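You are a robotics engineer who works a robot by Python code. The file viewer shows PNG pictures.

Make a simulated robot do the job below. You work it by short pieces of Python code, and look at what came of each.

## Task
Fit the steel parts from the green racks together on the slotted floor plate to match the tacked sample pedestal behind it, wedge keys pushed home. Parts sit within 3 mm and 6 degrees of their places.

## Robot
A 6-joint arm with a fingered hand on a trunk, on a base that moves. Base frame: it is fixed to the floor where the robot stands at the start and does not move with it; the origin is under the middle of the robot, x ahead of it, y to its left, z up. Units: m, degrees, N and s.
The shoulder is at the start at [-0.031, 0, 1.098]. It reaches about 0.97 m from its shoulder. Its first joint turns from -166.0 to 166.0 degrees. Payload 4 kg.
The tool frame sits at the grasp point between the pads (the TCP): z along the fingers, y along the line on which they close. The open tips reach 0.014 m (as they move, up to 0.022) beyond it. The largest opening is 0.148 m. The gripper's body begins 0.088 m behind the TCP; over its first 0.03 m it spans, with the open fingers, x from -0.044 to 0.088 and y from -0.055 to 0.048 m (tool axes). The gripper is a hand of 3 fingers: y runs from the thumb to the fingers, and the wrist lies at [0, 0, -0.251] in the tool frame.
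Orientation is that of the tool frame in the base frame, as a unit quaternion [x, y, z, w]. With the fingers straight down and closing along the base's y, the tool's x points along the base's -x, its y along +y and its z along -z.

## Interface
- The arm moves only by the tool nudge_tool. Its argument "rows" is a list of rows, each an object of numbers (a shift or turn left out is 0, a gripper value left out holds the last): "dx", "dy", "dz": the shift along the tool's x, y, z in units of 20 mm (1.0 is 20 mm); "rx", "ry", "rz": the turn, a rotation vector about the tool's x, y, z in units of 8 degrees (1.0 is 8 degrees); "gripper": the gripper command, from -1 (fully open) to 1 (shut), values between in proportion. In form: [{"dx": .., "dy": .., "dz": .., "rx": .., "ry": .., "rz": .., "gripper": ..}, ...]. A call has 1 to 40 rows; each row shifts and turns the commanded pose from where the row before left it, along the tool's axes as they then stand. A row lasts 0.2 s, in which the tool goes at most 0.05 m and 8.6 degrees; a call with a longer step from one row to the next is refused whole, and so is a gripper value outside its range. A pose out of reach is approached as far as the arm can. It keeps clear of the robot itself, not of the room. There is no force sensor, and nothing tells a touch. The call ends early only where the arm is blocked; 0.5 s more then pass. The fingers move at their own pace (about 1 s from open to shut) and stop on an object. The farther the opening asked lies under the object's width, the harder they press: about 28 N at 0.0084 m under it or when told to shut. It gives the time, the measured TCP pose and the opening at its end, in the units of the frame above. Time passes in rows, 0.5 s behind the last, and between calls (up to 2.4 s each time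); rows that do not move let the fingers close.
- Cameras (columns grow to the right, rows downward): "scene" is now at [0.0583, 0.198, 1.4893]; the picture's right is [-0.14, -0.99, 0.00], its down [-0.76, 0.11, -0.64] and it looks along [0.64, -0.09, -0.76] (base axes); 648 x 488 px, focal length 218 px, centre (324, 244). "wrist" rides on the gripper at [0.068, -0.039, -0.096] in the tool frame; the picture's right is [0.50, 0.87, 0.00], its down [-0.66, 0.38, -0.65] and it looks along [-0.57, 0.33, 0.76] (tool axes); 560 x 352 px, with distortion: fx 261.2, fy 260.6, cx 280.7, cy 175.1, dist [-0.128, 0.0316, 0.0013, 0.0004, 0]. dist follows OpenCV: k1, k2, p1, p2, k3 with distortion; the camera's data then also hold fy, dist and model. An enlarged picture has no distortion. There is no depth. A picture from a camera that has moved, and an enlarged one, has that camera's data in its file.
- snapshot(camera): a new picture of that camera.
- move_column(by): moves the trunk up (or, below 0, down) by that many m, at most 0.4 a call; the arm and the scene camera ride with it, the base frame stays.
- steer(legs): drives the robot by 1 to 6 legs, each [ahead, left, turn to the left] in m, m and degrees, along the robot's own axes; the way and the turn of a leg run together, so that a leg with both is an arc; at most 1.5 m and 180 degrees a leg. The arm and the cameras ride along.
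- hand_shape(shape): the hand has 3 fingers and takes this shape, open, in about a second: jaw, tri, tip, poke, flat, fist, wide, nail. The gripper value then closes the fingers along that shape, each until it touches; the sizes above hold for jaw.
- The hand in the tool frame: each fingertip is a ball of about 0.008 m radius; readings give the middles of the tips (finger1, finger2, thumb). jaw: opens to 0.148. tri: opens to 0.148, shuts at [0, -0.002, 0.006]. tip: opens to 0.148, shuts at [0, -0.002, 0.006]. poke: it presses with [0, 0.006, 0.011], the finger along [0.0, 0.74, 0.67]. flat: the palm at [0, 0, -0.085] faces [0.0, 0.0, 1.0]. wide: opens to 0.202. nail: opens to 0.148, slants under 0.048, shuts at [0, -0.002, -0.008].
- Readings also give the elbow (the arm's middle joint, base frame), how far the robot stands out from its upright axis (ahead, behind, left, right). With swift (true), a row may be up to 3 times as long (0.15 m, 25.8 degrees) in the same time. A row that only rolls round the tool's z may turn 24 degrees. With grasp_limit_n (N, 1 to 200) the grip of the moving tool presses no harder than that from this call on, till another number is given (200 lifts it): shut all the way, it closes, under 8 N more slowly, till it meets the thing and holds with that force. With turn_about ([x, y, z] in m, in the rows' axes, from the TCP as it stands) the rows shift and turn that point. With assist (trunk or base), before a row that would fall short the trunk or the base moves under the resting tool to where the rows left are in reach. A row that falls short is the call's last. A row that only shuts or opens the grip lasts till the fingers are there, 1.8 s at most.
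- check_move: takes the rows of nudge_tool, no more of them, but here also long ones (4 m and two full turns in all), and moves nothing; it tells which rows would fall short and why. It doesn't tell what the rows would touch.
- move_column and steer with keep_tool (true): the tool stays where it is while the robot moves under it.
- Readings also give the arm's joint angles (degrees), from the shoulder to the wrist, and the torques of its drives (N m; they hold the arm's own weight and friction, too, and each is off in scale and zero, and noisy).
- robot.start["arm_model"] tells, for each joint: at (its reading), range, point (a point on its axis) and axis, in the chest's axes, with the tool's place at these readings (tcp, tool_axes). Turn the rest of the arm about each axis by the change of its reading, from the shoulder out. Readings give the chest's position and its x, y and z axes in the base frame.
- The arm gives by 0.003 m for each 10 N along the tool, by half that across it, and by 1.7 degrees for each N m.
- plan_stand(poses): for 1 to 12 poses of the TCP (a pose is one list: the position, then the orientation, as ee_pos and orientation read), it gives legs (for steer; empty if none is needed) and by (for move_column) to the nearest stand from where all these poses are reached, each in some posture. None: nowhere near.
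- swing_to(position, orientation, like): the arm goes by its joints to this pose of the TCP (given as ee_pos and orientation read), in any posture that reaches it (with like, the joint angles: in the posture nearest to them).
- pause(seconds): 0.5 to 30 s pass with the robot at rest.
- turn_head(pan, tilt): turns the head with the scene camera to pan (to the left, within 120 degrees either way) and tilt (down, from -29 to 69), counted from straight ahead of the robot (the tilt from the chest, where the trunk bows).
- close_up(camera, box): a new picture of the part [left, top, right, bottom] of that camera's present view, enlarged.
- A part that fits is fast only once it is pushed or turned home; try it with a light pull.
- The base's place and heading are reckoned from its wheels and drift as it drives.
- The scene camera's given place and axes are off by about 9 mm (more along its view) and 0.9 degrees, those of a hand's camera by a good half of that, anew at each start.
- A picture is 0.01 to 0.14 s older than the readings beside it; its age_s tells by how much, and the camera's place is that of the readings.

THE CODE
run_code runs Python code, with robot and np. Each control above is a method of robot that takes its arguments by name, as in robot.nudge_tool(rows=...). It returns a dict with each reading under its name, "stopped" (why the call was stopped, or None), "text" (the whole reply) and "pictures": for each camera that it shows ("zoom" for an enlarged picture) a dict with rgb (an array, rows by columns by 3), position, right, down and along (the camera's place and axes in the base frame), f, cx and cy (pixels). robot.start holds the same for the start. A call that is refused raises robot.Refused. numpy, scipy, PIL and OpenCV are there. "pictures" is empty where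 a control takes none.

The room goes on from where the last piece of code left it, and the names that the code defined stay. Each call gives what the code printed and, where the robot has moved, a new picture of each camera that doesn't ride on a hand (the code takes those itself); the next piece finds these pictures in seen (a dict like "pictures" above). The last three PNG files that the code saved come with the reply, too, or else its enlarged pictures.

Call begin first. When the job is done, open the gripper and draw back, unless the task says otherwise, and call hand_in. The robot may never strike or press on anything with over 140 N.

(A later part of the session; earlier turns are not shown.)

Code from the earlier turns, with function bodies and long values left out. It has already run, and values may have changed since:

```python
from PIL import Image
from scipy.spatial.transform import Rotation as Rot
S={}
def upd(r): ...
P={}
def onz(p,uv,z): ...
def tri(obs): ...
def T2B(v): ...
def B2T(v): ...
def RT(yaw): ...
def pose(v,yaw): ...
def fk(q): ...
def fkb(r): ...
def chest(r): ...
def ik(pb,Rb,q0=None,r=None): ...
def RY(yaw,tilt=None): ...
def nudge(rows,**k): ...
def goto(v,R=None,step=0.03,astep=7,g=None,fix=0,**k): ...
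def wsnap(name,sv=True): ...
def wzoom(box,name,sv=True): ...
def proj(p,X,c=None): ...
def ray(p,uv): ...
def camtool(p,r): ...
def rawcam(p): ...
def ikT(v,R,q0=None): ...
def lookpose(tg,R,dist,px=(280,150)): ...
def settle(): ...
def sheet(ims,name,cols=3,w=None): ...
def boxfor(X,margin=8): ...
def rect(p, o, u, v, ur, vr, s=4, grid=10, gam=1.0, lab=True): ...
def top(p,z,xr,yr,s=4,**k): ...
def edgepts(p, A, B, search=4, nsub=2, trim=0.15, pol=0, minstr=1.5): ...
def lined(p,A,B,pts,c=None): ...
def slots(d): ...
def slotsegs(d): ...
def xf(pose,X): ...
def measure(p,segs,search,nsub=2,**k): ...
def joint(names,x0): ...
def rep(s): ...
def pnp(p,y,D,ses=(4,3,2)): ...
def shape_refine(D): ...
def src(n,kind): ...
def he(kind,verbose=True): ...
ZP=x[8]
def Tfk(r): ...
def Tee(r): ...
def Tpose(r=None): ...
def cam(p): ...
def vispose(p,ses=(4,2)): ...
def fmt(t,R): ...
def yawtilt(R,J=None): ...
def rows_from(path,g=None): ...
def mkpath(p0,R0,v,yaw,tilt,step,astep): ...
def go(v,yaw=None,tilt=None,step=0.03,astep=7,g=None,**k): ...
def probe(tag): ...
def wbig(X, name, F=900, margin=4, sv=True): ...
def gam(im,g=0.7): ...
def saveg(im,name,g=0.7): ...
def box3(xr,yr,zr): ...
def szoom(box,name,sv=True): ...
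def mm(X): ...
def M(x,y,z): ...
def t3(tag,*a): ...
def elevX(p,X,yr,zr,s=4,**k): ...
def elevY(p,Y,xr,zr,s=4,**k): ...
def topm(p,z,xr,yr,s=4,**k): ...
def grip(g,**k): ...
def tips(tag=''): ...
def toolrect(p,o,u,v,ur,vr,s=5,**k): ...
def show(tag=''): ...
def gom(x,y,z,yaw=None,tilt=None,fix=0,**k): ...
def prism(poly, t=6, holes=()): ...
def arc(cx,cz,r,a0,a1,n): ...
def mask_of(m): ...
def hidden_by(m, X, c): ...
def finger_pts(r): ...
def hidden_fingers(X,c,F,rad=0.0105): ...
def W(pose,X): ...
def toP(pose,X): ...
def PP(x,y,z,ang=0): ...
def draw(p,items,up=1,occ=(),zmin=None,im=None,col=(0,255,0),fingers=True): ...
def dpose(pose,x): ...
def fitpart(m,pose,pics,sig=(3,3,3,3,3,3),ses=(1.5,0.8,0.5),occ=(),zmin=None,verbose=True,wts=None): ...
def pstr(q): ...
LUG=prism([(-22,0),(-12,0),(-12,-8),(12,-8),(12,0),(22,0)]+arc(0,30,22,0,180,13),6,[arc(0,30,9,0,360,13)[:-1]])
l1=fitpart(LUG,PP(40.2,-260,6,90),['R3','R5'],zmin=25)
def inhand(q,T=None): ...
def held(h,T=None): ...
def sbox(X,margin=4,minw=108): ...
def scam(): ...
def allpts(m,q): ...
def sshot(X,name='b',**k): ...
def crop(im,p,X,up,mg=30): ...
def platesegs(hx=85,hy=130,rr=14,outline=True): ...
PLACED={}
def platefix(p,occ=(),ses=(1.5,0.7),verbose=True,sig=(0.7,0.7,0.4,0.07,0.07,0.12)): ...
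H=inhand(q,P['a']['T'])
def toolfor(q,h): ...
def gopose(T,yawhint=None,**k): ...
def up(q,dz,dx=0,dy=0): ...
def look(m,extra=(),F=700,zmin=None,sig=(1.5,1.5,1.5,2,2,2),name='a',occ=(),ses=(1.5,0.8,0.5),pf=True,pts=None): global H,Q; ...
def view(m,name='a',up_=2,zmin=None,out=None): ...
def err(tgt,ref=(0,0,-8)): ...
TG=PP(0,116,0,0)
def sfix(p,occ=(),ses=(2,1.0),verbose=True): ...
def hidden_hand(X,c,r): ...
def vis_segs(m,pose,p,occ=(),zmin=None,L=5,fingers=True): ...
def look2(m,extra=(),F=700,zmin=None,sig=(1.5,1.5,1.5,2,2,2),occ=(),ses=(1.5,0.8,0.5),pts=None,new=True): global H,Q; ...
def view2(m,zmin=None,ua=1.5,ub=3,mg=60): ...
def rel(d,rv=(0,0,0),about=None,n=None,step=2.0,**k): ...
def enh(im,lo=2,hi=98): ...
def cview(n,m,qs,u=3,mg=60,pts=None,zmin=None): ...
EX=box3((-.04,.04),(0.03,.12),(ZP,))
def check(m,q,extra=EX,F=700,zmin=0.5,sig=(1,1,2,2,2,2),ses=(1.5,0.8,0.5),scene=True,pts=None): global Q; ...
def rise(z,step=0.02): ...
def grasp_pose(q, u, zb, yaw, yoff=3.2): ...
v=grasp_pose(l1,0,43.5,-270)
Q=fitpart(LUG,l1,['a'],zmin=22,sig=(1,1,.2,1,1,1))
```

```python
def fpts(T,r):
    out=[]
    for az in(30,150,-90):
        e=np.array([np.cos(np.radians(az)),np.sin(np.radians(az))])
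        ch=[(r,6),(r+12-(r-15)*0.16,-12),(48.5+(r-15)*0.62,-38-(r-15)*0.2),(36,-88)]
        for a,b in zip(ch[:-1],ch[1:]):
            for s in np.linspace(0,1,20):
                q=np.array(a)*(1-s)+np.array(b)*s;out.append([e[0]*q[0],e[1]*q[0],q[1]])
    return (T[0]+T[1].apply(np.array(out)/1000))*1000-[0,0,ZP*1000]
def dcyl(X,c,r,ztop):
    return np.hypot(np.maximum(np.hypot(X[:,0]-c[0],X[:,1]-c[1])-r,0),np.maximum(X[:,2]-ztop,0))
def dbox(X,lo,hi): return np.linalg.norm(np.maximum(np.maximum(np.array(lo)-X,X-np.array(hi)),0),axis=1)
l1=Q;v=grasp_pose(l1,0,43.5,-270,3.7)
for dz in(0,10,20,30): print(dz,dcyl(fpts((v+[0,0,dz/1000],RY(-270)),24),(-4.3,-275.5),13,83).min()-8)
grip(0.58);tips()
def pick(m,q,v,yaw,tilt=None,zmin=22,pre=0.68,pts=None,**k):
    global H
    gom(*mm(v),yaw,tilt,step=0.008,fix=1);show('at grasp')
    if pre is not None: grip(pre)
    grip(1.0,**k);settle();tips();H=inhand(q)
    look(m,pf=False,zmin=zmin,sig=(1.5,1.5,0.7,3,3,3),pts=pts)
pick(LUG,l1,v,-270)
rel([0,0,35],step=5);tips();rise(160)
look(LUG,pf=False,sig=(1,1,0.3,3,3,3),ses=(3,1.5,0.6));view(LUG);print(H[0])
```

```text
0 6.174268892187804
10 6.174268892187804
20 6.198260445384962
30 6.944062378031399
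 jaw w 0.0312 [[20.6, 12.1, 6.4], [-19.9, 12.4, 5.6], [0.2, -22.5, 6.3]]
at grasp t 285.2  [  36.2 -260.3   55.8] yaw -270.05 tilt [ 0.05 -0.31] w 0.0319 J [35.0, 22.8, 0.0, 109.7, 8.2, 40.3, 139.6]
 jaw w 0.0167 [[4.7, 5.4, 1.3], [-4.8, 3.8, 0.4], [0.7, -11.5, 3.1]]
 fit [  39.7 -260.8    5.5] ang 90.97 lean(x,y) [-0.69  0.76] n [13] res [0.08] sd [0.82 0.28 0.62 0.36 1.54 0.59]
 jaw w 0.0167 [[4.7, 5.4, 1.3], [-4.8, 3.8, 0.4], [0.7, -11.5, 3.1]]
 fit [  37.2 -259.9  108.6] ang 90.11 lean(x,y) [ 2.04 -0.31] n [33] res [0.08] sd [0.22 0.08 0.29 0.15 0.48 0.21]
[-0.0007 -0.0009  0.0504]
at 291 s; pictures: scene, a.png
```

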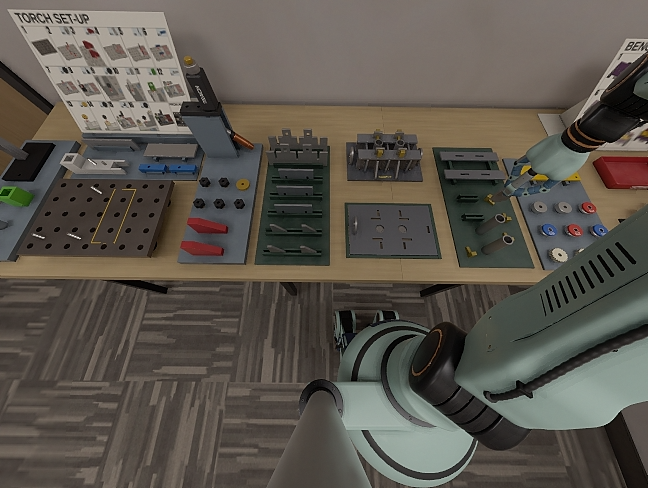

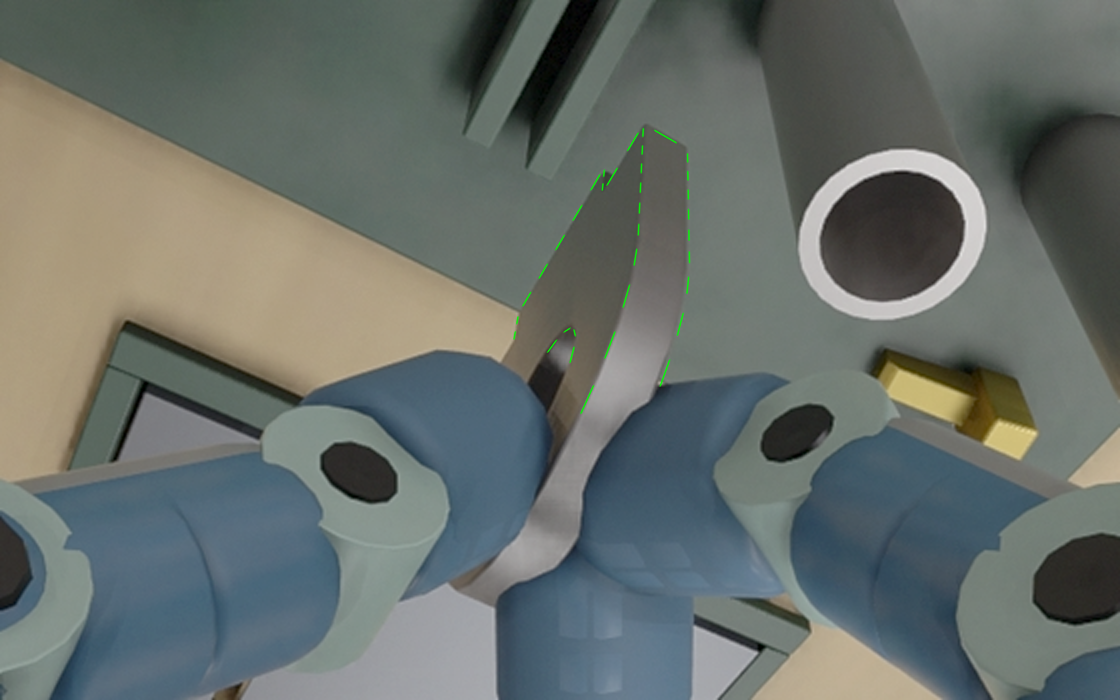

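```python
def align(m,TG,z,EX,ref=(0,0,-8),tol=0.3,rtol=(0.9,0.9,0.6),n=4,lk=None,**k):
    lk=lk or look2
    for i in range(n):
        lk(m,EX,**k);e,rv=err(TG,ref)
        if abs(e[0])<tol and abs(e[1])<tol and abs(e[2]-z)<0.9 and (np.abs(rv)<rtol).all(): return True
        if i==n-1: break
        rv=np.where(np.abs(rv)<0.4,0,rv)
        d=-(e-[0,0,z])
        if np.linalg.norm(d)<1.2: rel([0,0,2.0]);d=d-[0,0,2.0]
        rel(d,-rv,W(Q,ref),step=1.5)
    return False
TG=PP(0,-116,0,0);EX=box3((-.04,.04),(-0.03,-.12),(ZP,))
gom(0,-116,160,0);gopose(toolfor(up(TG,14),H),0,step=0.015);settle();show()
print(align(LUG,TG,10,EX,sig=(1.5,1.5,0.7,2,2,2)));view2(LUG,ua=2);show()
```

```text
t 301.8  [  -1.6 -113.6   64.3] yaw -0.32 tilt [-2.    0.27] w 0.0166 J [17.6, 9.9, 0.0, 128.7, 1.3, 32.6, -107.7]
 plate [-0.33 -0.33 -0.38 -0.02 -0.02  0.06] n 35 res 0.07
 scene [-0.05  0.04  0.13 -0.01  0.01 -0.02] n 108 res 0.09
 fit [  -2.5 -116.4   15.3] ang -0.32 lean(x,y) [ 0.81 -1.18] n [35, 32] res [0.14, 0.12] sd [0.08 0.04 0.13 0.1  0.25 0.15]
  ERR at ref [-2.65 -0.27 15.31] rot [ 1.18  0.82 -0.33]
 plate [ 0.07 -0.51 -0.01  0.01 -0.04  0.11] n 31 res 0.07
 scene [-0.05  0.1   0.15 -0.01  0.01 -0.02] n 108 res 0.1
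 fit [   1.2 -116.5    9.8] ang -0.90 lean(x,y) [-0.07  0.38] n [32, 25] res [0.11, 0.12] sd [0.09 0.06 0.14 0.12 0.31 0.21]
  ERR at ref [ 1.25 -0.59  9.77] rot [-0.38 -0.07 -0.9 ]
 plate [ 0.18 -0.33  0.06  0.01 -0.02  0.06] n 29 res 0.08
 scene [ 0.01 -0.15  0.01 -0.   -0.   -0.02] n 107 res 0.11
 fit [   0.5 -115.2   10. ] ang 0.83 lean(x,y) [-0.4   0.14] n [33, 29] res [0.08, 0.11] sd [0.09 0.05 0.16 0.1  0.27 0.17]
  ERR at ref [ 0.53  0.83 10.  ] rot [-0.15 -0.4   0.83]
 plate [-0.53 -0.42 -0.08 -0.   -0.01  0.08] n 29 res 0.08
 scene [-0.04  0.08  0.11 -0.01  0.01 -0.02] n 108 res 0.11
 fit [  -0.7 -116.    10.9] ang 0.19 lean(x,y) [-0.15  0.08] n [33, 27] res [0.09, 0.14] sd [0.09 0.04 0.14 0.11 0.29 0.17]
  ERR at ref [-0.67 -0.   10.93] rot [-0.08 -0.15  0.19]
False
 t 305.5  [  -0.4 -111.9   59.1] yaw 0.12 tilt [-3.46 -0.78] w 0.0166 J [16.5, 10.0, 0.0, 129.9, -1.2, 29.9, -104.9]
at 306 s; pictures: scene, v.png
```

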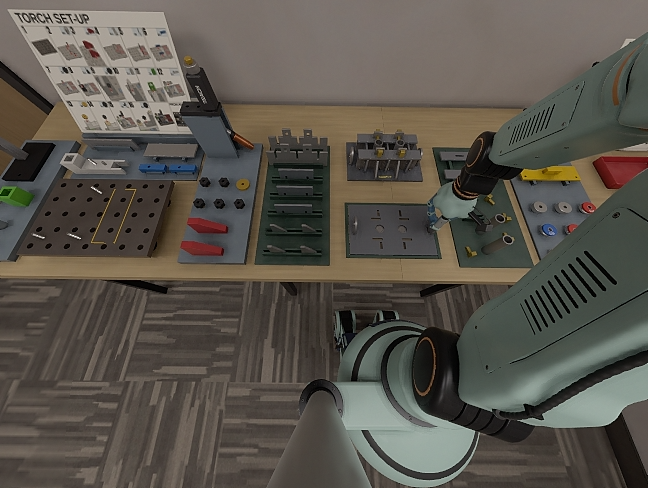

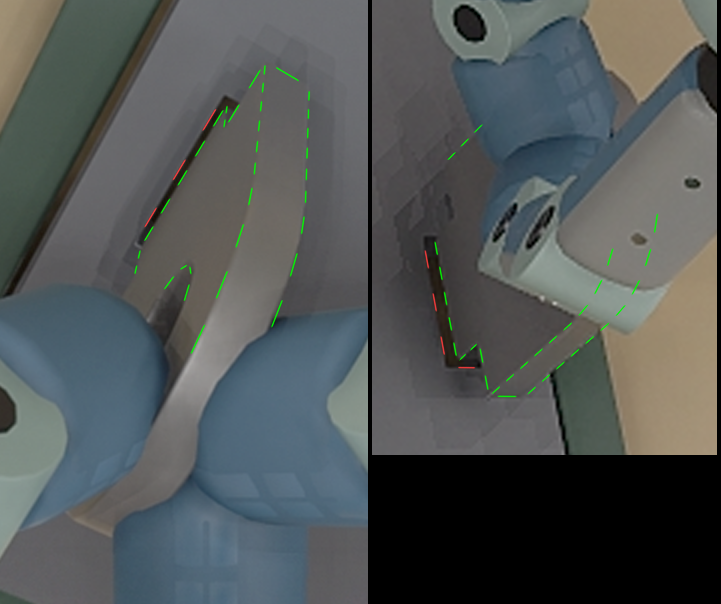

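```python
def finger_pts(r):
    out=[]
    for tp,az in zip(np.array(r['fingertips'])*1000,(30,150,-90)):
        e=np.array([np.cos(np.radians(az)),np.sin(np.radians(az)),0]);l=np.array([-e[1],e[0],0]);rr=tp@e;lat=tp@l;dz=tp[2]-6
        ch=[(rr,lat,tp[2]),(rr+12-(rr-15)*0.16-dz*0.3,lat*0.8,-12+dz*0.7),(48.5+(rr-15)*0.62-dz*0.8,lat*0.5,-38-(rr-15)*0.2),(36,0,-88)]
        for a,b in zip(ch[:-1],ch[1:]):
            for s in np.linspace(0,1,8):
                q=np.array(a)*(1-s)+np.array(b)*s;out.append(e*q[0]+l*q[1]+[0,0,q[2]])
    t,R=Tpose(r);return t+R.apply(np.array(out)/1000)
def lk(m,EX,zmin=0.3,**k):
    k.setdefault('ses',(2.5,1.2,0.6));k.setdefault('sig',(2,2,2.5,3,3,3));return look2(m,EX,zmin=zmin,**k)
rel([0.5,0,-2],step=1);rel([0,0,-4.5],step=1);show();print(S['r']['joint torques'])
lk(LUG,EX);err(TG);view2(LUG,ua=2,zmin=0)
```

```text
t 308.2  [  -0.4 -112.1   51.4] yaw 0.12 tilt [-3.44 -0.7 ] w 0.0166 J [16.4, 11.1, 0.0, 130.1, -1.3, 28.7, -104.7]
[0.87, -14.24, 0.05, -4.16, 0.0, 0.1, 0.07]
 plate [ 0.28 -0.34 -0.25 -0.01 -0.02  0.03] n 19 res 0.09
 scene [-0.03  0.06  0.14 -0.01  0.01 -0.02] n 107 res 0.1
 fit [  -0.2 -116.2    2.9] ang -0.78 lean(x,y) [ 1.02 -0.02] n [24, 15] res [0.17, 0.05] sd [0.11 0.09 0.22 0.18 0.48 0.22]
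  ERR at ref [-0.34 -0.19  2.93] rot [ 0.01  1.02 -0.78]
at 308 s; pictures: scene, v.png
```

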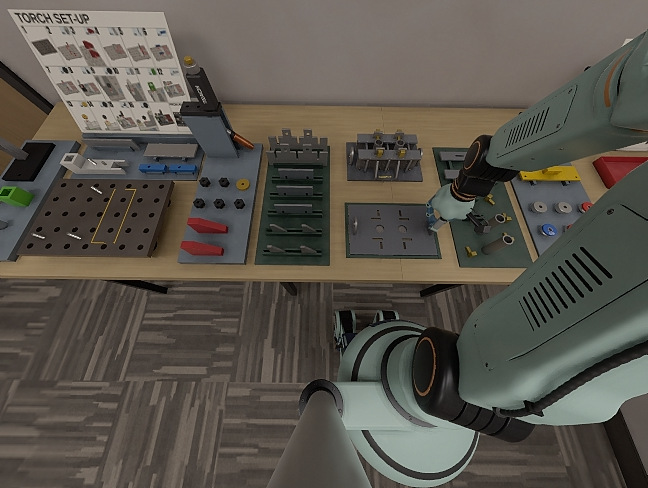

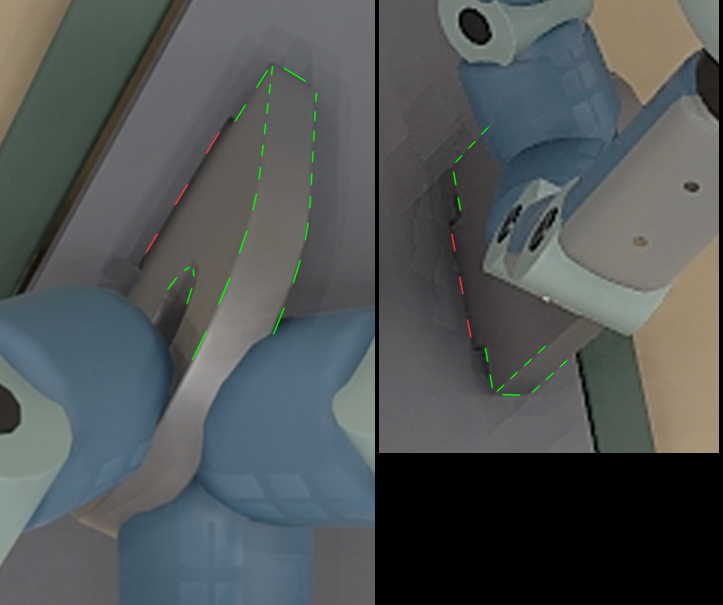

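```python
rel([0,0,-3.5],step=1);show();print(S['r']['joint torques'])
grip(0.58);rel([0,0,30],step=6)
check(LUG,TG,EX);view2(LUG,ua=2,zmin=0);PLACED['lugR']=(LUG,Q)
def gus(u0=17.1,L=42.5,toe=8,tw=11,h=50,tab=22):
    return prism([(u0,0),(u0,h),(u0-tw,h),(u0-L,toe),(u0-L,0),(-tab/2,0),(-tab/2,-8),(tab/2,-8),(tab/2,0)])
for z in(25,60): print(ikT(M(-55,35,z),RY(-180)),ikT(M(-55,-35,z),RY(-180,[0,-3,0])))
sheet([elevY('s3',38,(180,250),(-5,65),8),elevY('s3',38,(290,360),(-5,65),8),elevY('s2',-38.3,(180,250),(-5,65),8),elevY('s1',38,(180,250),(-5,65),8)],'e1.png',2)
```

```text
t 309.5  [   0.1 -112.1   49.3] yaw 0.13 tilt [-3.46 -0.78] w 0.0166 J [16.4, 11.4, 0.0, 130.1, -1.3, 28.3, -104.7]
[1.14, -13.86, -0.01, -3.86, 0.01, 0.06, 0.05]
 plate [-0.39 -0.21 -0.26 -0.02 -0.    0.01] n 21 res 0.08
 scene [-0.04 -0.09  0.02 -0.   -0.   -0.02] n 104 res 0.11
 fit [  -0.1 -115.9   -0.1] ang -0.21 lean(x,y) [-0.29 -0.1 ] n [50, 39] res [0.16, 0.1] sd [0.13 0.07 0.1  0.11 0.3  0.1 ]
(array([  -6.2,    8.8,    0. ,  141.9,   -2.7,   20.5, -260.9]), 0.0) (array([   7.7,    7.8,    0. ,  144.2,    5.5,   16.4, -282.3]), 0.0)
(array([  -6.3,    2.9,    0. ,  140.9,   -2.1,   27.4, -261.5]), 0.0) (array([   7.8,    1.5,    0. ,  143.1,    4. ,   23.6, -280.8]), 0.0)
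at 312 s; pictures: scene, v.png, e1.png
```

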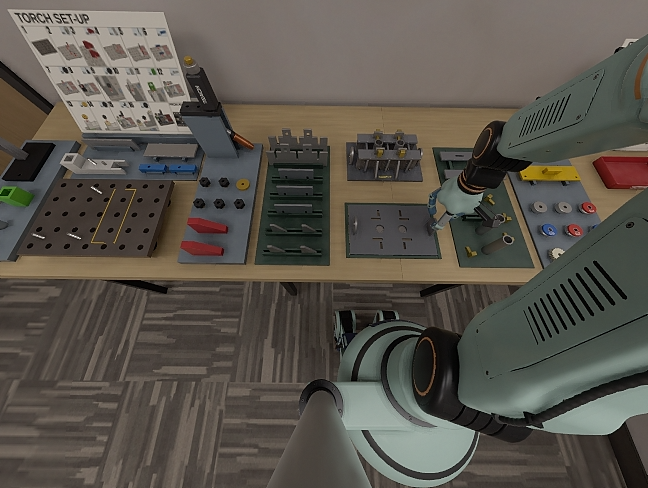

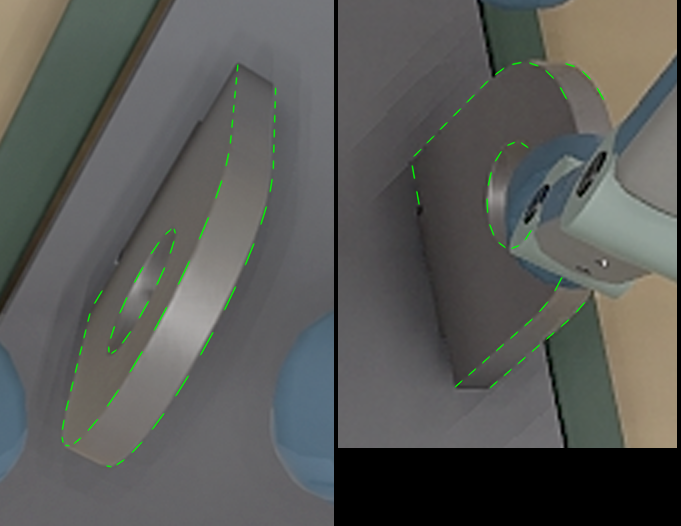

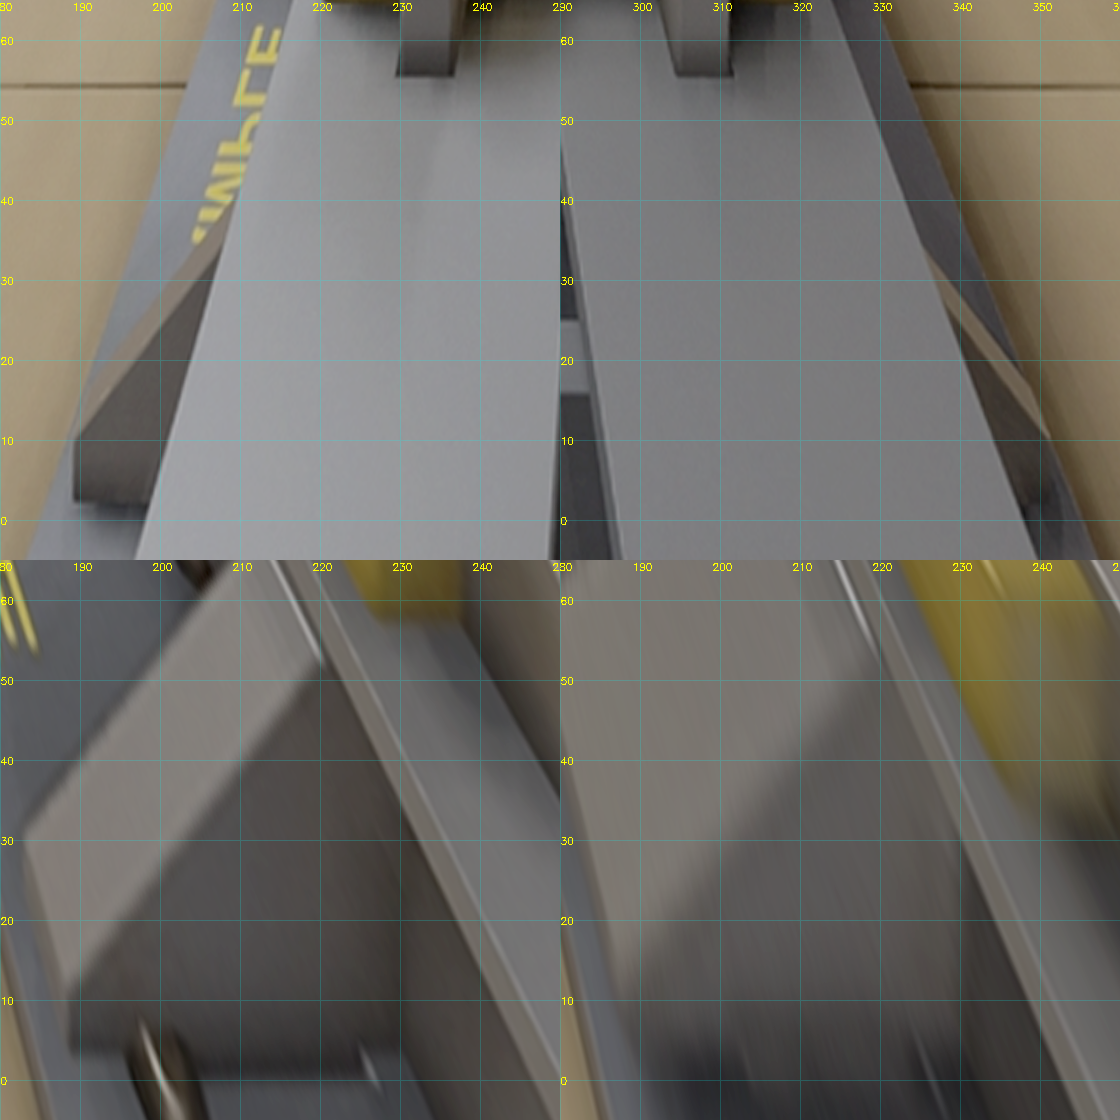

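```python
GUS=gus(16.6,42,8,11,50,22)
GR=[fitpart(GUS,PP(x,y,6,90),['L3','L4'],zmin=22,sig=(2,2,0.5,1,1,1)) for x,y in[(-84.7,345.3),(-84.7,255.6),(-19.8,345.3),(-19.8,255.6)]]
sheet([draw('L3',[(GUS,g) for g in GR],1,zmin=19),draw('L4',[(GUS,g) for g in GR],1,zmin=19)],'e1.png',2)
def approach(m,q,u,zb,yaw,yoff=3.7,hov=45,zmin=22,pts=None,sig=(1,1,.2,1,1,1),F=700):
    global Q
    v=grasp_pose(q,u,zb,yaw,yoff)
    go(v+[0,0,(hov+50)/1000],yaw);gom(*(mm(v)+[0,0,hov]),yaw,step=0.015,fix=1);settle();show()
    wbig(allpts(m,q) if pts is None else pts,'a',F,sv=False)
    Q=fitpart(m,q,['a'],zmin=zmin,sig=sig)
    return Q,grasp_pose(Q,u,zb,yaw,yoff)
rise(150);gom(-20,200,150,-90)
g,v=approach(GUS,GR[3],3.5,27,-90);view(GUS,zmin=20);print(mm(v))
```

```text
fit [-85.2 344.8   6.1] ang 89.88 lean(x,y) [0.04 0.57] n [28, 32] res [0.06, 0.13] sd [0.13 0.13 0.09 0.21 0.19 0.18]
 fit [-85.  255.4   6.3] ang 90.61 lean(x,y) [-0.18  0.07] n [32, 23] res [0.06, 0.1] sd [0.13 0.16 0.12 0.2  0.19 0.27]
 fit [-19.6 345.3   5.8] ang 90.13 lean(x,y) [-0.31  0.35] n [28, 26] res [0.06, 0.03] sd [0.19 0.13 0.11 0.21 0.27 0.22]
 fit [-19.4 255.4   6.3] ang 89.81 lean(x,y) [-1.05  0.4 ] n [34, 18] res [0.06, 0.3] sd [0.15 0.22 0.13 0.27 0.23 0.41]
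 t 320.2  [-16.4 260.4  84.2] yaw -89.90 tilt [ 0.24 -0.  ] w 0.0307 J [-38.1, 15.1, 0.0, 117.4, -8.1, 40.6, 44.3]
 fit [-20.2 255.2   6.3] ang 89.85 lean(x,y) [-0.3   0.75] n [32] res [0.02] sd [0.23 0.18 0.2  0.22 0.22 0.48]
[-16.6 259.1  39.2]
at 320 s; pictures: scene, e1.png, a.png
```

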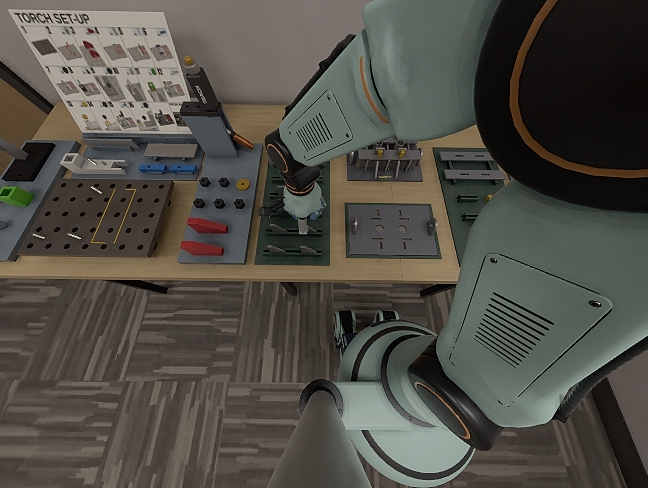

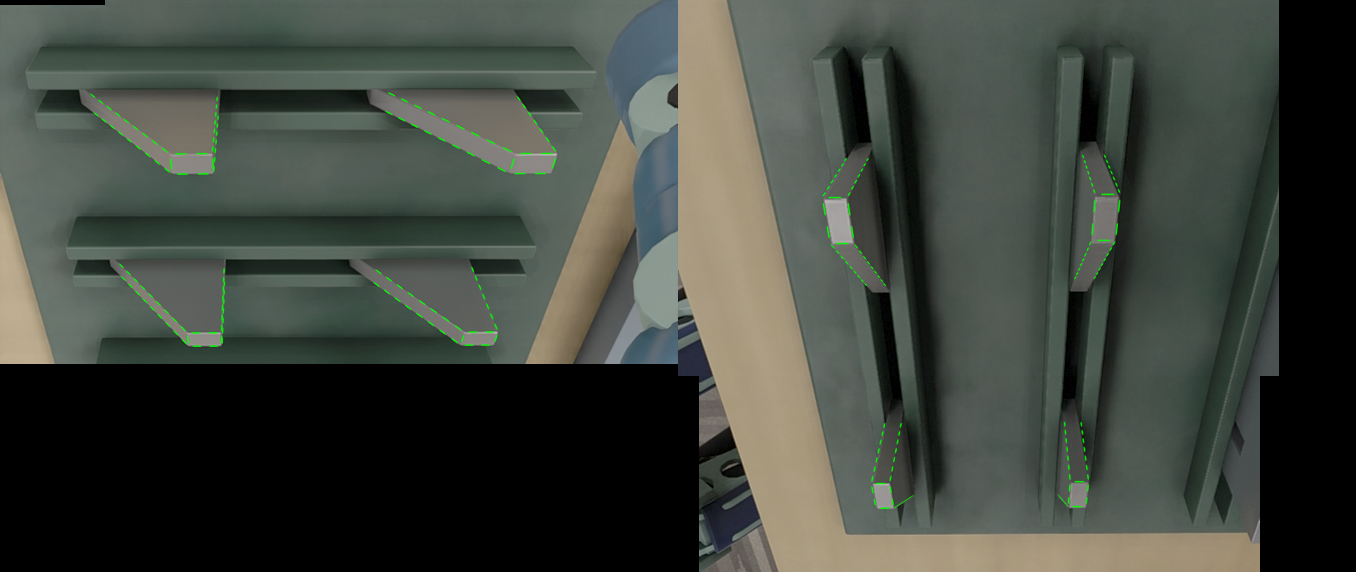

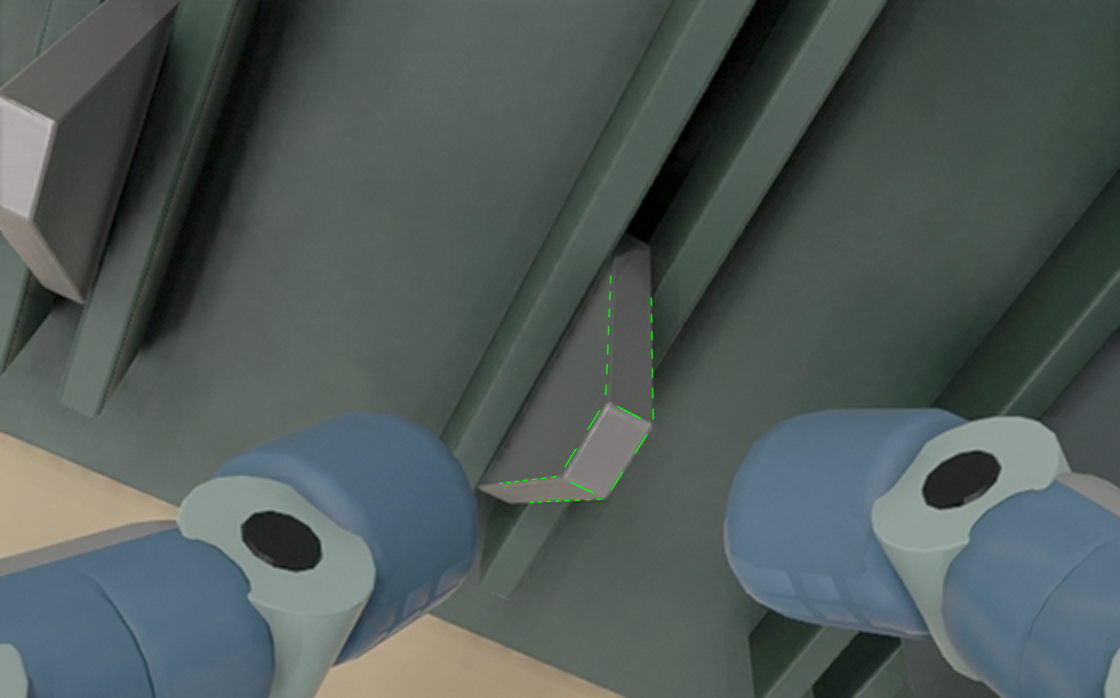

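```python
v=grasp_pose(g,2.4,26,-90,3.7)
pick(GUS,g,v,-90)
rel([0,0,35],step=5);tips();rise(130)
gom(40,120,130,-90);settle()
look2(GUS,sig=(1,1,0.7,3,3,3),ses=(3,1.5,0.6),F=900);print(H[0])
Image.fromarray(cview('b',GUS,[Q],5)).save('v1.png');Image.fromarray(cview('a',GUS,[Q],2,30)).save('v2.png')
```

```text
at grasp t 322.4  [-17.3 257.3  36.3] yaw -90.23 tilt [0.04 0.04] w 0.0307 J [-37.3, 20.4, 0.0, 119.3, -9.6, 33.6, 45.7]
 jaw w 0.0048 [[6.9, 4.7, 4.1], [-3.9, 4.9, 4.8], [-0.5, -10.8, 5.3]]
 fit [-19.9 254.8   6.3] ang 89.09 lean(x,y) [-1.85  1.15] n [16] res [0.02] sd [0.71 0.52 0.54 0.36 0.51 0.77]
 jaw w 0.0048 [[4.8, 5.2, 4.0], [-3.9, 4.9, 4.8], [-0.5, -10.8, 5.3]]
 plate [ 0.32  0.16 -0.37  0.04 -0.01  0.02] n 24 res 0.08
 scene [-0.05 -0.09 -0.03  0.   -0.   -0.01] n 104 res 0.12
 fit [ 38.5 118.3  99.8] ang 90.66 lean(x,y) [-1.48  0.23] n [35, 34] res [0.09, 0.12] sd [0.07 0.08 0.13 0.09 0.14 0.3 ]
[-0.0011 -0.0026  0.0294]
at 331 s; pictures: scene, v1.png, v2.png
```

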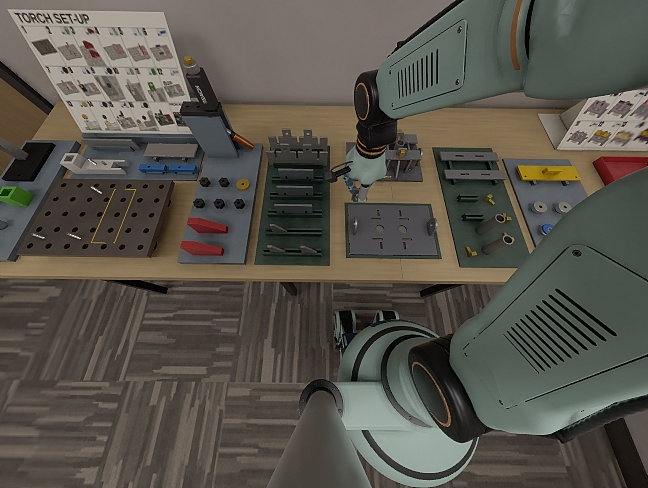

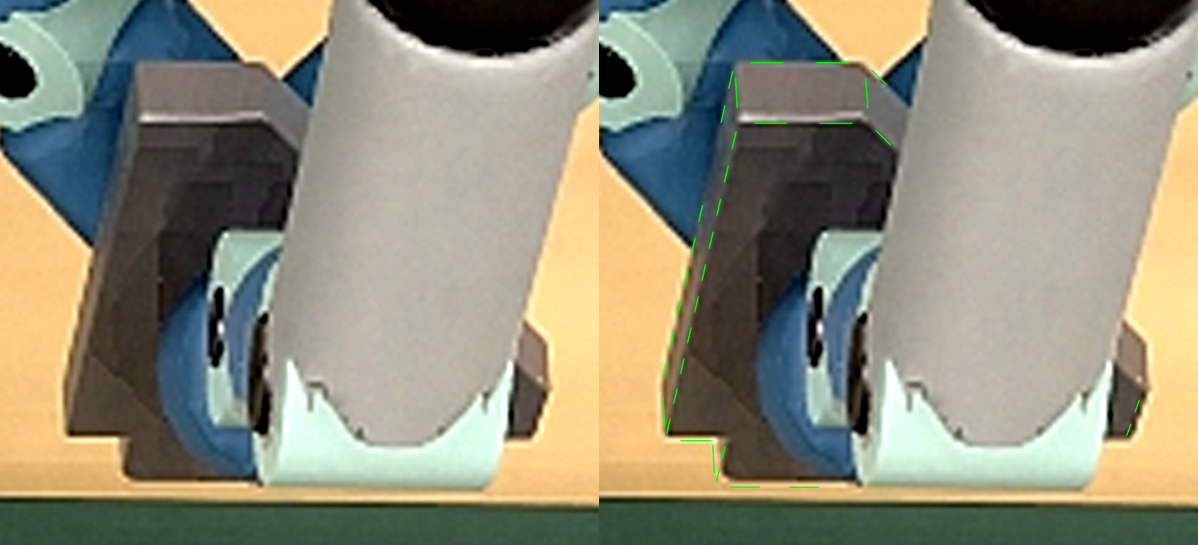

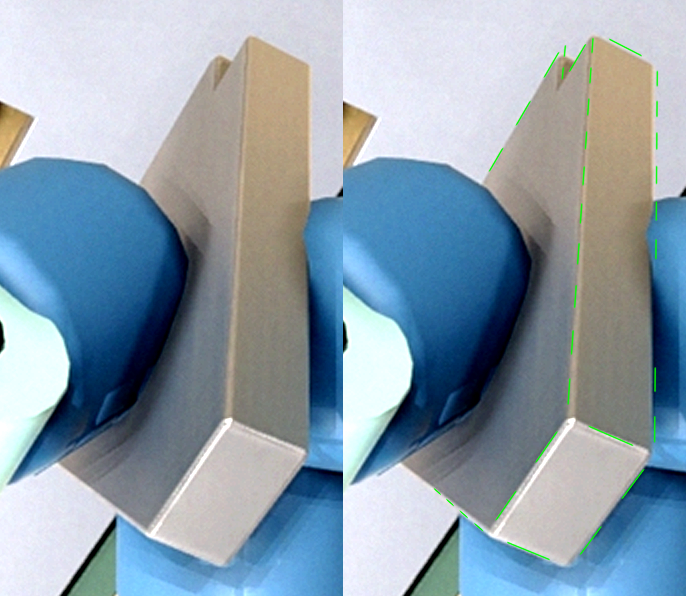

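```python
def inset(L,d):
    L=np.array(L,float);area=np.sum(L[:,0]*np.roll(L[:,1],-1)-np.roll(L[:,0],-1)*L[:,1]);s=1 if area>0 else -1;out=[]
    for i in range(len(L)):
        a=L[i]-L[i-1];b=L[(i+1)%len(L)]-L[i];a/=np.linalg.norm(a);b/=np.linalg.norm(b)
        n1=s*np.array([-a[1],a[0]]);n2=s*np.array([-b[1],b[0]]);out.append(L[i]+d*(n1+n2)/(1+n1@n2))
    return out
def part(poly,holes=(),t=6): return prism(inset(poly,0.12),t-0.2,[inset(h,-0.05) for h in holes])
def tab(c,w,d=7.6,ch=0.8): return [(c-w/2,0),(c-w/2,-d+ch),(c-w/2+ch,-d),(c+w/2-ch,-d),(c+w/2,-d+ch),(c+w/2,0)]
u0=17.1
GUS=part([(u0,0),(u0,50),(u0-11,50),(u0-42,8),(u0-42,0)]+tab(0,22))
Q=fitpart(GUS,dpose(Q,np.array([-.5,0,0,0,0,0])),['a','b'],sig=(1,1,1,2,2,2));H=inhand(Q,P['a']['T'])
Image.fromarray(cview('b',GUS,[Q],5)).save('v1.png')
TG=PP(55.6,-35,0,180);EX=box3((0.03,.07),(-0.06,.05),(ZP,))
gom(55,-35,110,0);gopose(toolfor(up(TG,14),H),0,step=0.015);settle();show()
print(align(GUS,TG,10,EX,tol=0.45,rtol=(1.2,1.2,0.8),n=3,sig=(1.5,1.5,0.7,2,2,2)));view2(GUS,ua=2);show()
```

```text
fit [ 38.3 118.  100.2] ang 90.53 lean(x,y) [-1.37  0.14] n [37, 31] res [0.06, 0.05] sd [0.07 0.08 0.12 0.08 0.13 0.29]
 t 335.5  [ 54.2 -31.9  42.1] yaw -0.57 tilt [-1.3   0.03] w 0.0048 J [4.3, 16.6, 0.0, 121.8, -1.2, 32.7, -92.2]
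 plate [ 0.28 -0.47  0.29  0.01  0.01 -0.06] n 31 res 0.1
 scene [-0.02 -0.15  0.04 -0.   -0.01 -0.01] n 97 res 0.14
 fit [ 56.3 -35.8  12.4] ang -179.84 lean(x,y) [0.34 0.13] n [33, 11] res [0.05, 0.25] sd [0.12 0.09 0.14 0.09 0.17 0.34]
  ERR at ref [ 0.65 -0.79 12.45] rot [-0.13  0.34  0.16]
 plate [-0.3  -0.24  0.27  0.01  0.   -0.03] n 31 res 0.19
 scene [-0.13 -0.11  0.08  0.   -0.01 -0.02] n 97 res 0.12
 fit [ 56.4 -34.8  10.6] ang -179.98 lean(x,y) [0.39 0.17] n [33, 11] res [0.06, 0.23] sd [0.12 0.08 0.15 0.1  0.16 0.34]
  ERR at ref [ 0.73  0.13 10.6 ] rot [-0.17  0.39  0.02]
 plate [-0.25 -0.56  0.27  0.01  0.01 -0.04] n 30 res 0.14
 scene [-0.14 -0.11  0.1   0.   -0.   -0.01] n 97 res 0.12
 fit [ 56.6 -33.8   9.8] ang 179.98 lean(x,y) [0.26 0.1 ] n [36, 12] res [0.08, 0.18] sd [0.1  0.08 0.16 0.09 0.17 0.34]
  ERR at ref [0.92 1.16 9.8 ] rot [-0.1   0.26 -0.02]
False
 t 338.1  [ 54.9 -29.9  39.6] yaw -0.58 tilt [-1.31 -0.05] w 0.0048 J [4.0, 16.9, 0.0, 121.8, -1.3, 32.3, -91.8]
at 338 s; pictures: scene, v1.png, v.png
```

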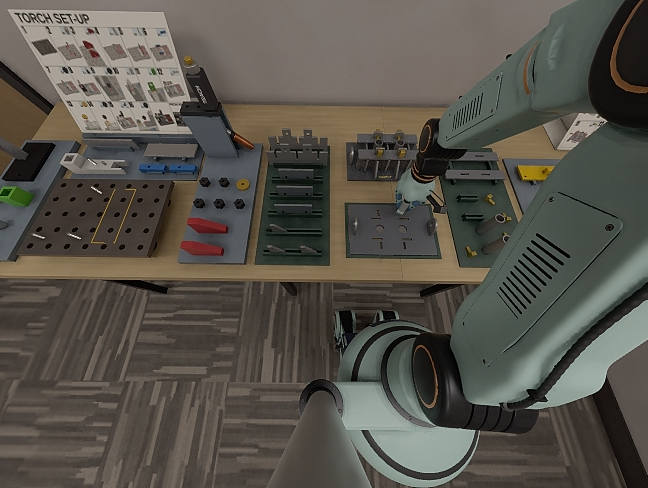

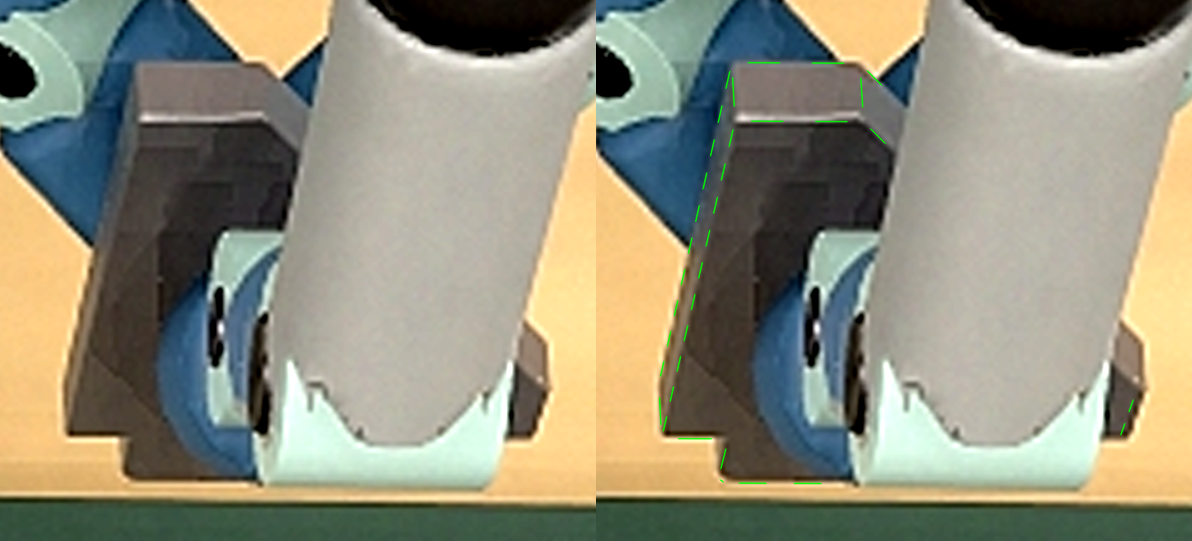

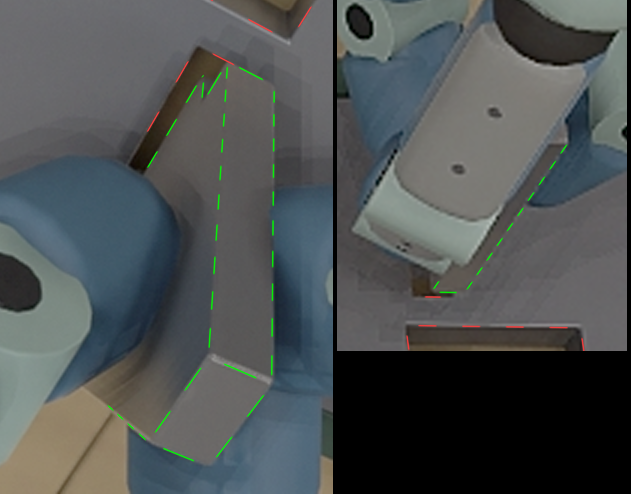

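```python
def fine(d,rv=(0,0,0),about=None,out=(3,3,3),orot=0.0,hold=2):
    t,R=Tpose();d=np.array(d,float)/1000;c=t if about is None else np.array(about).ravel()
    Rs=Rot.from_rotvec(np.radians(rv));t1=c+Rs.apply(t-c)+d;R1=Rs*R
    o=np.array(out)/1000;Ro=Rot.from_rotvec(np.radians([orot]*3))
    path=[(t,R),(t1+o,Ro*R1),(t1+o,Ro*R1),(t1,R1)]
    return nudge(rows_from(path)+[{}]*hold)
def vt():
    p=wbig(EX,'t',500,sv=False);platefix(p,[(GUS,held(H))],verbose=False);return p['T']
rel([0,0,5]);T0=vt()
for d in [(0,0,0),(0,0,0),(-0.4,0,0),(0,-0.4,0),(-0.3,-0.3,0),(0.3,0.3,0),(0,0,0),(0,0,0)]:
    fine(d);T1=vt();print(d,((T1[0]-T0[0])*1000).round(2),np.degrees((T1[1]*T0[1].inv()).as_rotvec()).round(2),'ee-vis',((Tee(S['r'])[0]-T1[0])*1000).round(2));T0=T1
```

```text
(0, 0, 0) [-0.92  0.52  0.83] [ 0.01  0.   -0.01] ee-vis [-0.39  0.35 -0.7 ]
(0, 0, 0) [ 0.05 -0.13 -0.15] [-0.01 -0.01 -0.01] ee-vis [-0.4   0.39 -0.75]
(-0.4, 0, 0) [ 0.72  0.3  -1.43] [-0.01  0.01 -0.02] ee-vis [ 1.16 -0.51 -0.12]
(0, -0.4, 0) [-0.54 -0.5   1.01] [0.02 0.   0.03] ee-vis [ 1.44 -0.43 -0.73]
(-0.3, -0.3, 0) [-0.45 -0.47  0.38] [-0.02 -0.07 -0.01] ee-vis [-0.17  0.62 -1.31]
(0.3, 0.3, 0) [-0.22 -0.29 -0.74] [0.02 0.08 0.04] ee-vis [-0.25  0.58 -1.07]
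(0, 0, 0) [0.18 0.04 0.63] [-0. -0.  0.] ee-vis [-0.24  0.61 -1.2 ]
(0, 0, 0) [-0.26  0.28 -0.44] [-0.02 -0.08 -0.05] ee-vis [-0.12  0.71 -1.26]
at 348 s; pictures: scene, 565_zoom.png, 567_zoom.png, 569_zoom.png
```

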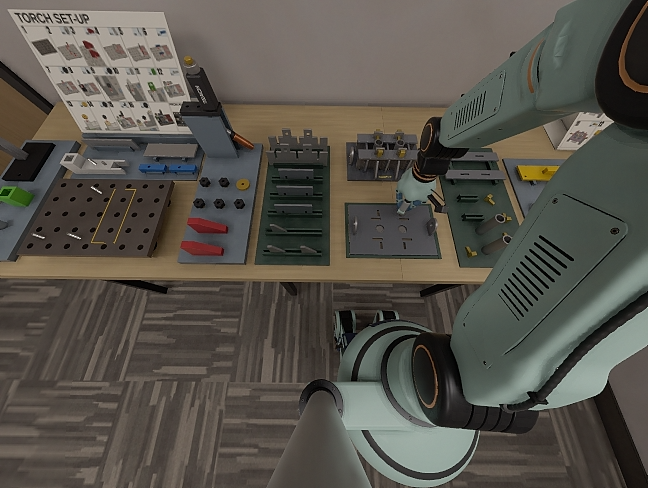

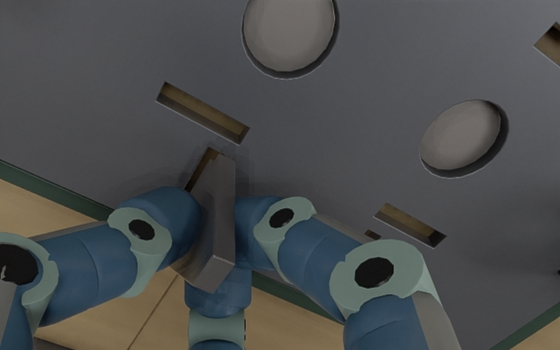

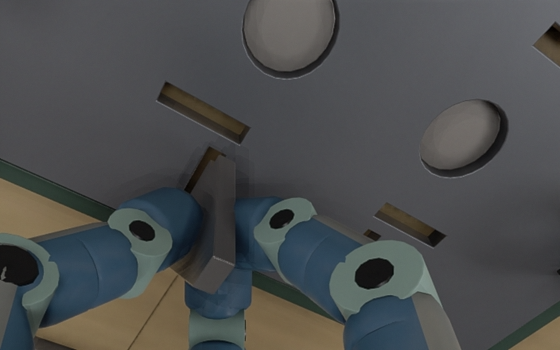

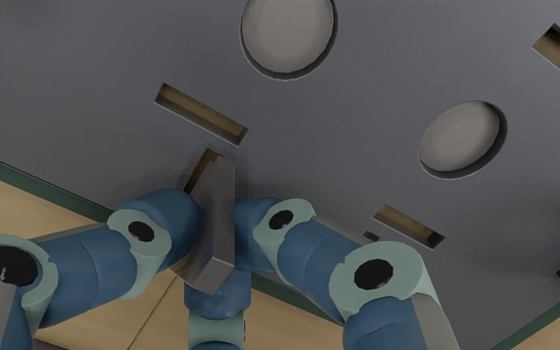

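```python
def fastlook(m,EX,F=500):
    global Q
    p=wbig(EX,'t',F,sv=False);platefix(p,[(m,held(H))],verbose=False);Q=held(H,p['T']);return Q
def servo(m,TG,z,EX,ref=(0,0,-8),tol=(0.3,0.3),rtol=(1.2,1.2,0.7),n=12,ztol=1.0,out=(2.5,2.5,2.5),fl=None):
    for i in range(n):
        (fl or fastlook)(m,EX);e=(W(Q,ref)-W(TG,ref))[0]*1000;rv=np.degrees((Q[1]*TG[1].inv()).as_rotvec())
        ok=abs(e[0])<tol[0] and abs(e[1])<tol[1] and abs(e[2]-z)<ztol and (np.abs(rv)<rtol).all()
        if ok or i==n-1: print(' servo',i,ok,e.round(2),rv.round(2));return ok
        d=-(e-[0,0,z]);d=np.where(np.abs(d)<1.2,d*0.6,d*0.9)
        rv=np.where(np.abs(rv)<np.array(rtol)*0.8,0,rv*0.85)
        fine(d,-rv,W(Q,ref),out=out)
def tq(): return np.array(S['r']['joint torques'])[[1,3]]
servo(GUS,TG,10,EX);t0=tq()
rel([0,0,-6.5],step=1.0);show();print(t0,tq())
lk(GUS,EX);err(TG);view2(GUS,ua=2,zmin=0)
```

```text
servo 4 True [-0.04 -0.29  9.79] [-0.15  0.25 -0.02]
 t 354.5  [ 53.8 -31.9  34.1] yaw -0.64 tilt [-1.33 -0.12] w 0.0048 J [4.3, 17.5, 0.0, 122.2, -1.3, 31.2, -92.0]
[-16.2   -4.38] [-15.82  -4.03]
 plate [-0.85 -0.22  0.1   0.   -0.01  0.02] n 27 res 0.22
 scene [-0.09 -0.12  0.    0.01 -0.   -0.02] n 96 res 0.12
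 fit [ 55.5 -35.2   3.9] ang -179.66 lean(x,y) [-0.29  0.14] n [30, 11] res [0.06, 0.17] sd [0.12 0.19 0.17 0.13 0.2  0.58]
  ERR at ref [-0.09 -0.26  3.88] rot [-0.14 -0.29  0.34]
at 355 s; pictures: scene, v.png
```

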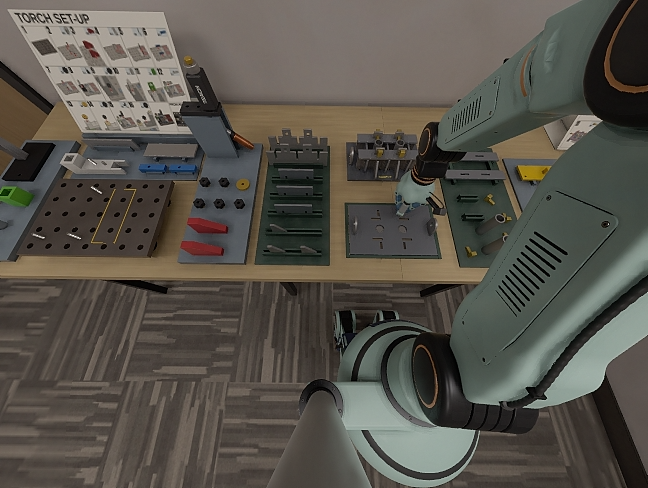

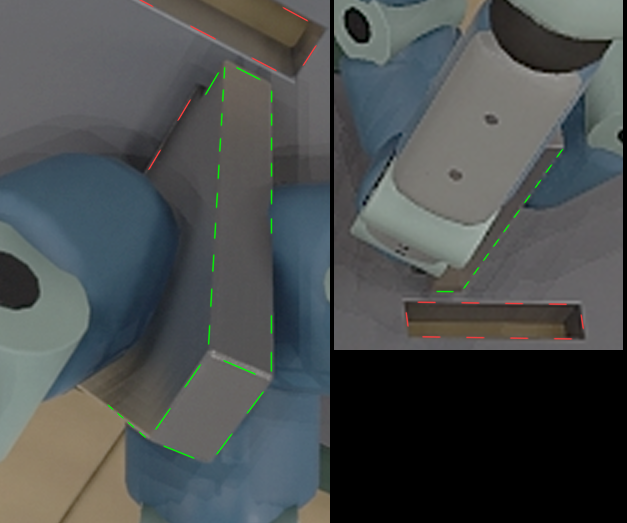

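```python
def seat_release(m,TG,EX,name,g=0.6,extra=0.7,lift=35,push=(0,0)):
    z=(Q[0]-TG[0])[2]*1000
    rel([push[0],push[1],-(z+extra)],step=1);show('seated');print(tq())
    grip(g);rel([0,0,lift],step=5)
    check(m,TG,EX);view2(m,ua=1.5,zmin=0);PLACED[name]=(m,Q)
seat_release(GUS,TG,EX,'gFR',push=(0.5,0))
import shutil;shutil.copy('v.png','v0.png')
def fetch_gus(q0):
    global H
    rise(130);grip(0.58);gom(-20,200,140,-90)
    q0=dpose(q0,np.array([-.5,0,0,0,0,0]))
    g,v=approach(GUS,q0,3.0,26,-90)
    pick(GUS,g,v,-90)
    rel([0,0,35],step=5);tips();rise(130)
    gom(40,120,130,-90);settle()
    look2(GUS,sig=(1,1,0.7,3,3,3),ses=(3,1.5,0.6),F=900);print(H[0])
def hover(m,TG,EX,yaw,z0=14,safe=110):
    T=toolfor(up(TG,z0),H);v=mm(T[0])
    gom(v[0],v[1],max(safe,v[2]),yaw);gopose(T,yaw,step=0.015);settle();show('hover')
    look2(m,EX,sig=(1,1,0.5,2,2,2));err(TG)
fetch_gus(GR[2])
TG=PP(55.6,35,0,180);EX=box3((0.03,.07),(0.0,.11),(ZP,))
hover(GUS,TG,EX,0);servo(GUS,TG,10,EX);view2(GUS)
```

```text
seated t 356.0  [ 53.7 -31.1  29.9] yaw -0.56 tilt [-1.31 -0.06] w 0.0049 J [4.2, 18.1, 0.0, 122.2, -1.3, 30.7, -92.0]
[-14.84  -3.57]
 plate [-0.45 -0.31  0.16 -0.01 -0.01  0.07] n 27 res 0.15
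 scene [-0.03 -0.16  0.08 -0.   -0.01 -0.01] n 92 res 0.13
 fit [ 55.7 -35.2   0.6] ang -179.87 lean(x,y) [-0.83 -0.52] n [50, 19] res [0.07, 0.22] sd [0.09 0.06 0.15 0.1  0.11 0.15]
 t 367.7  [-15.5 349.1  82.9] yaw -90.16 tilt [0.03 0.02] w 0.0309 J [-46.5, 23.1, 0.0, 105.2, -8.9, 45.9, 53.0]
 fit [-19.5 344.1   5.8] ang 89.08 lean(x,y) [-0.4   0.82] n [34] res [0.05] sd [0.23 0.16 0.2  0.2  0.23 0.48]
at grasp t 369.8  [-16.7 348.1  37.7] yaw -89.64 tilt [-0.03  0.05] w 0.0309 J [-45.9, 27.5, 0.0, 106.8, -9.9, 40.0, 53.3]
 jaw w 0.006 [[5.2, 4.9, 5.3], [-4.6, 5.4, 4.6], [0.2, -10.5, 5.0]]
 fit [-19.5 343.7   6.1] ang 90.26 lean(x,y) [-1.38 -0.91] n [12] res [0.04] sd [0.87 0.61 0.61 0.44 0.93 0.85]
 jaw w 0.006 [[5.2, 4.9, 5.3], [-4.6, 5.4, 4.6], [0.2, -10.5, 5.0]]
 plate [-0.14 -0.05 -0.25  0.02  0.    0.02] n 21 res 0.11
 scene [ 0.02 -0.15 -0.05 -0.   -0.01 -0.01] n 92 res 0.12
 fit [ 37.2 117.2  98.7] ang 89.86 lean(x,y) [-0.86 -1.21] n [33, 29] res [0.06, 0.11] sd [0.07 0.07 0.12 0.08 0.14 0.29]
[-0.0031 -0.0028  0.0307]
hover t 382.6  [50.3 38.4 44.6] yaw -0.01 tilt [-0.57 -1.58] w 0.006 J [-5.4, 15.3, 0.0, 123.6, -3.0, 30.8, -81.6]
 plate [ 0.26 -0.51 -0.04 -0.01 -0.01  0.06] n 18 res 0.16
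 scene [ 0.13 -0.15 -0.07 -0.   -0.    0.02] n 80 res 0.14
 fit [54.6 34.7 13.7] ang 179.51 lean(x,y) [ 0.1  -0.44] n [32, 10] res [0.07, 0.15] sd [0.11 0.08 0.14 0.09 0.19 0.32]
  ERR at ref [-1.04 -0.21 13.75] rot [ 0.44  0.11 -0.49]
 servo 11 False [ 0.01 -0.38  9.71] [ 0.48  0.09 -0.21]
at 395 s; pictures: scene, v0.png, v.png
```

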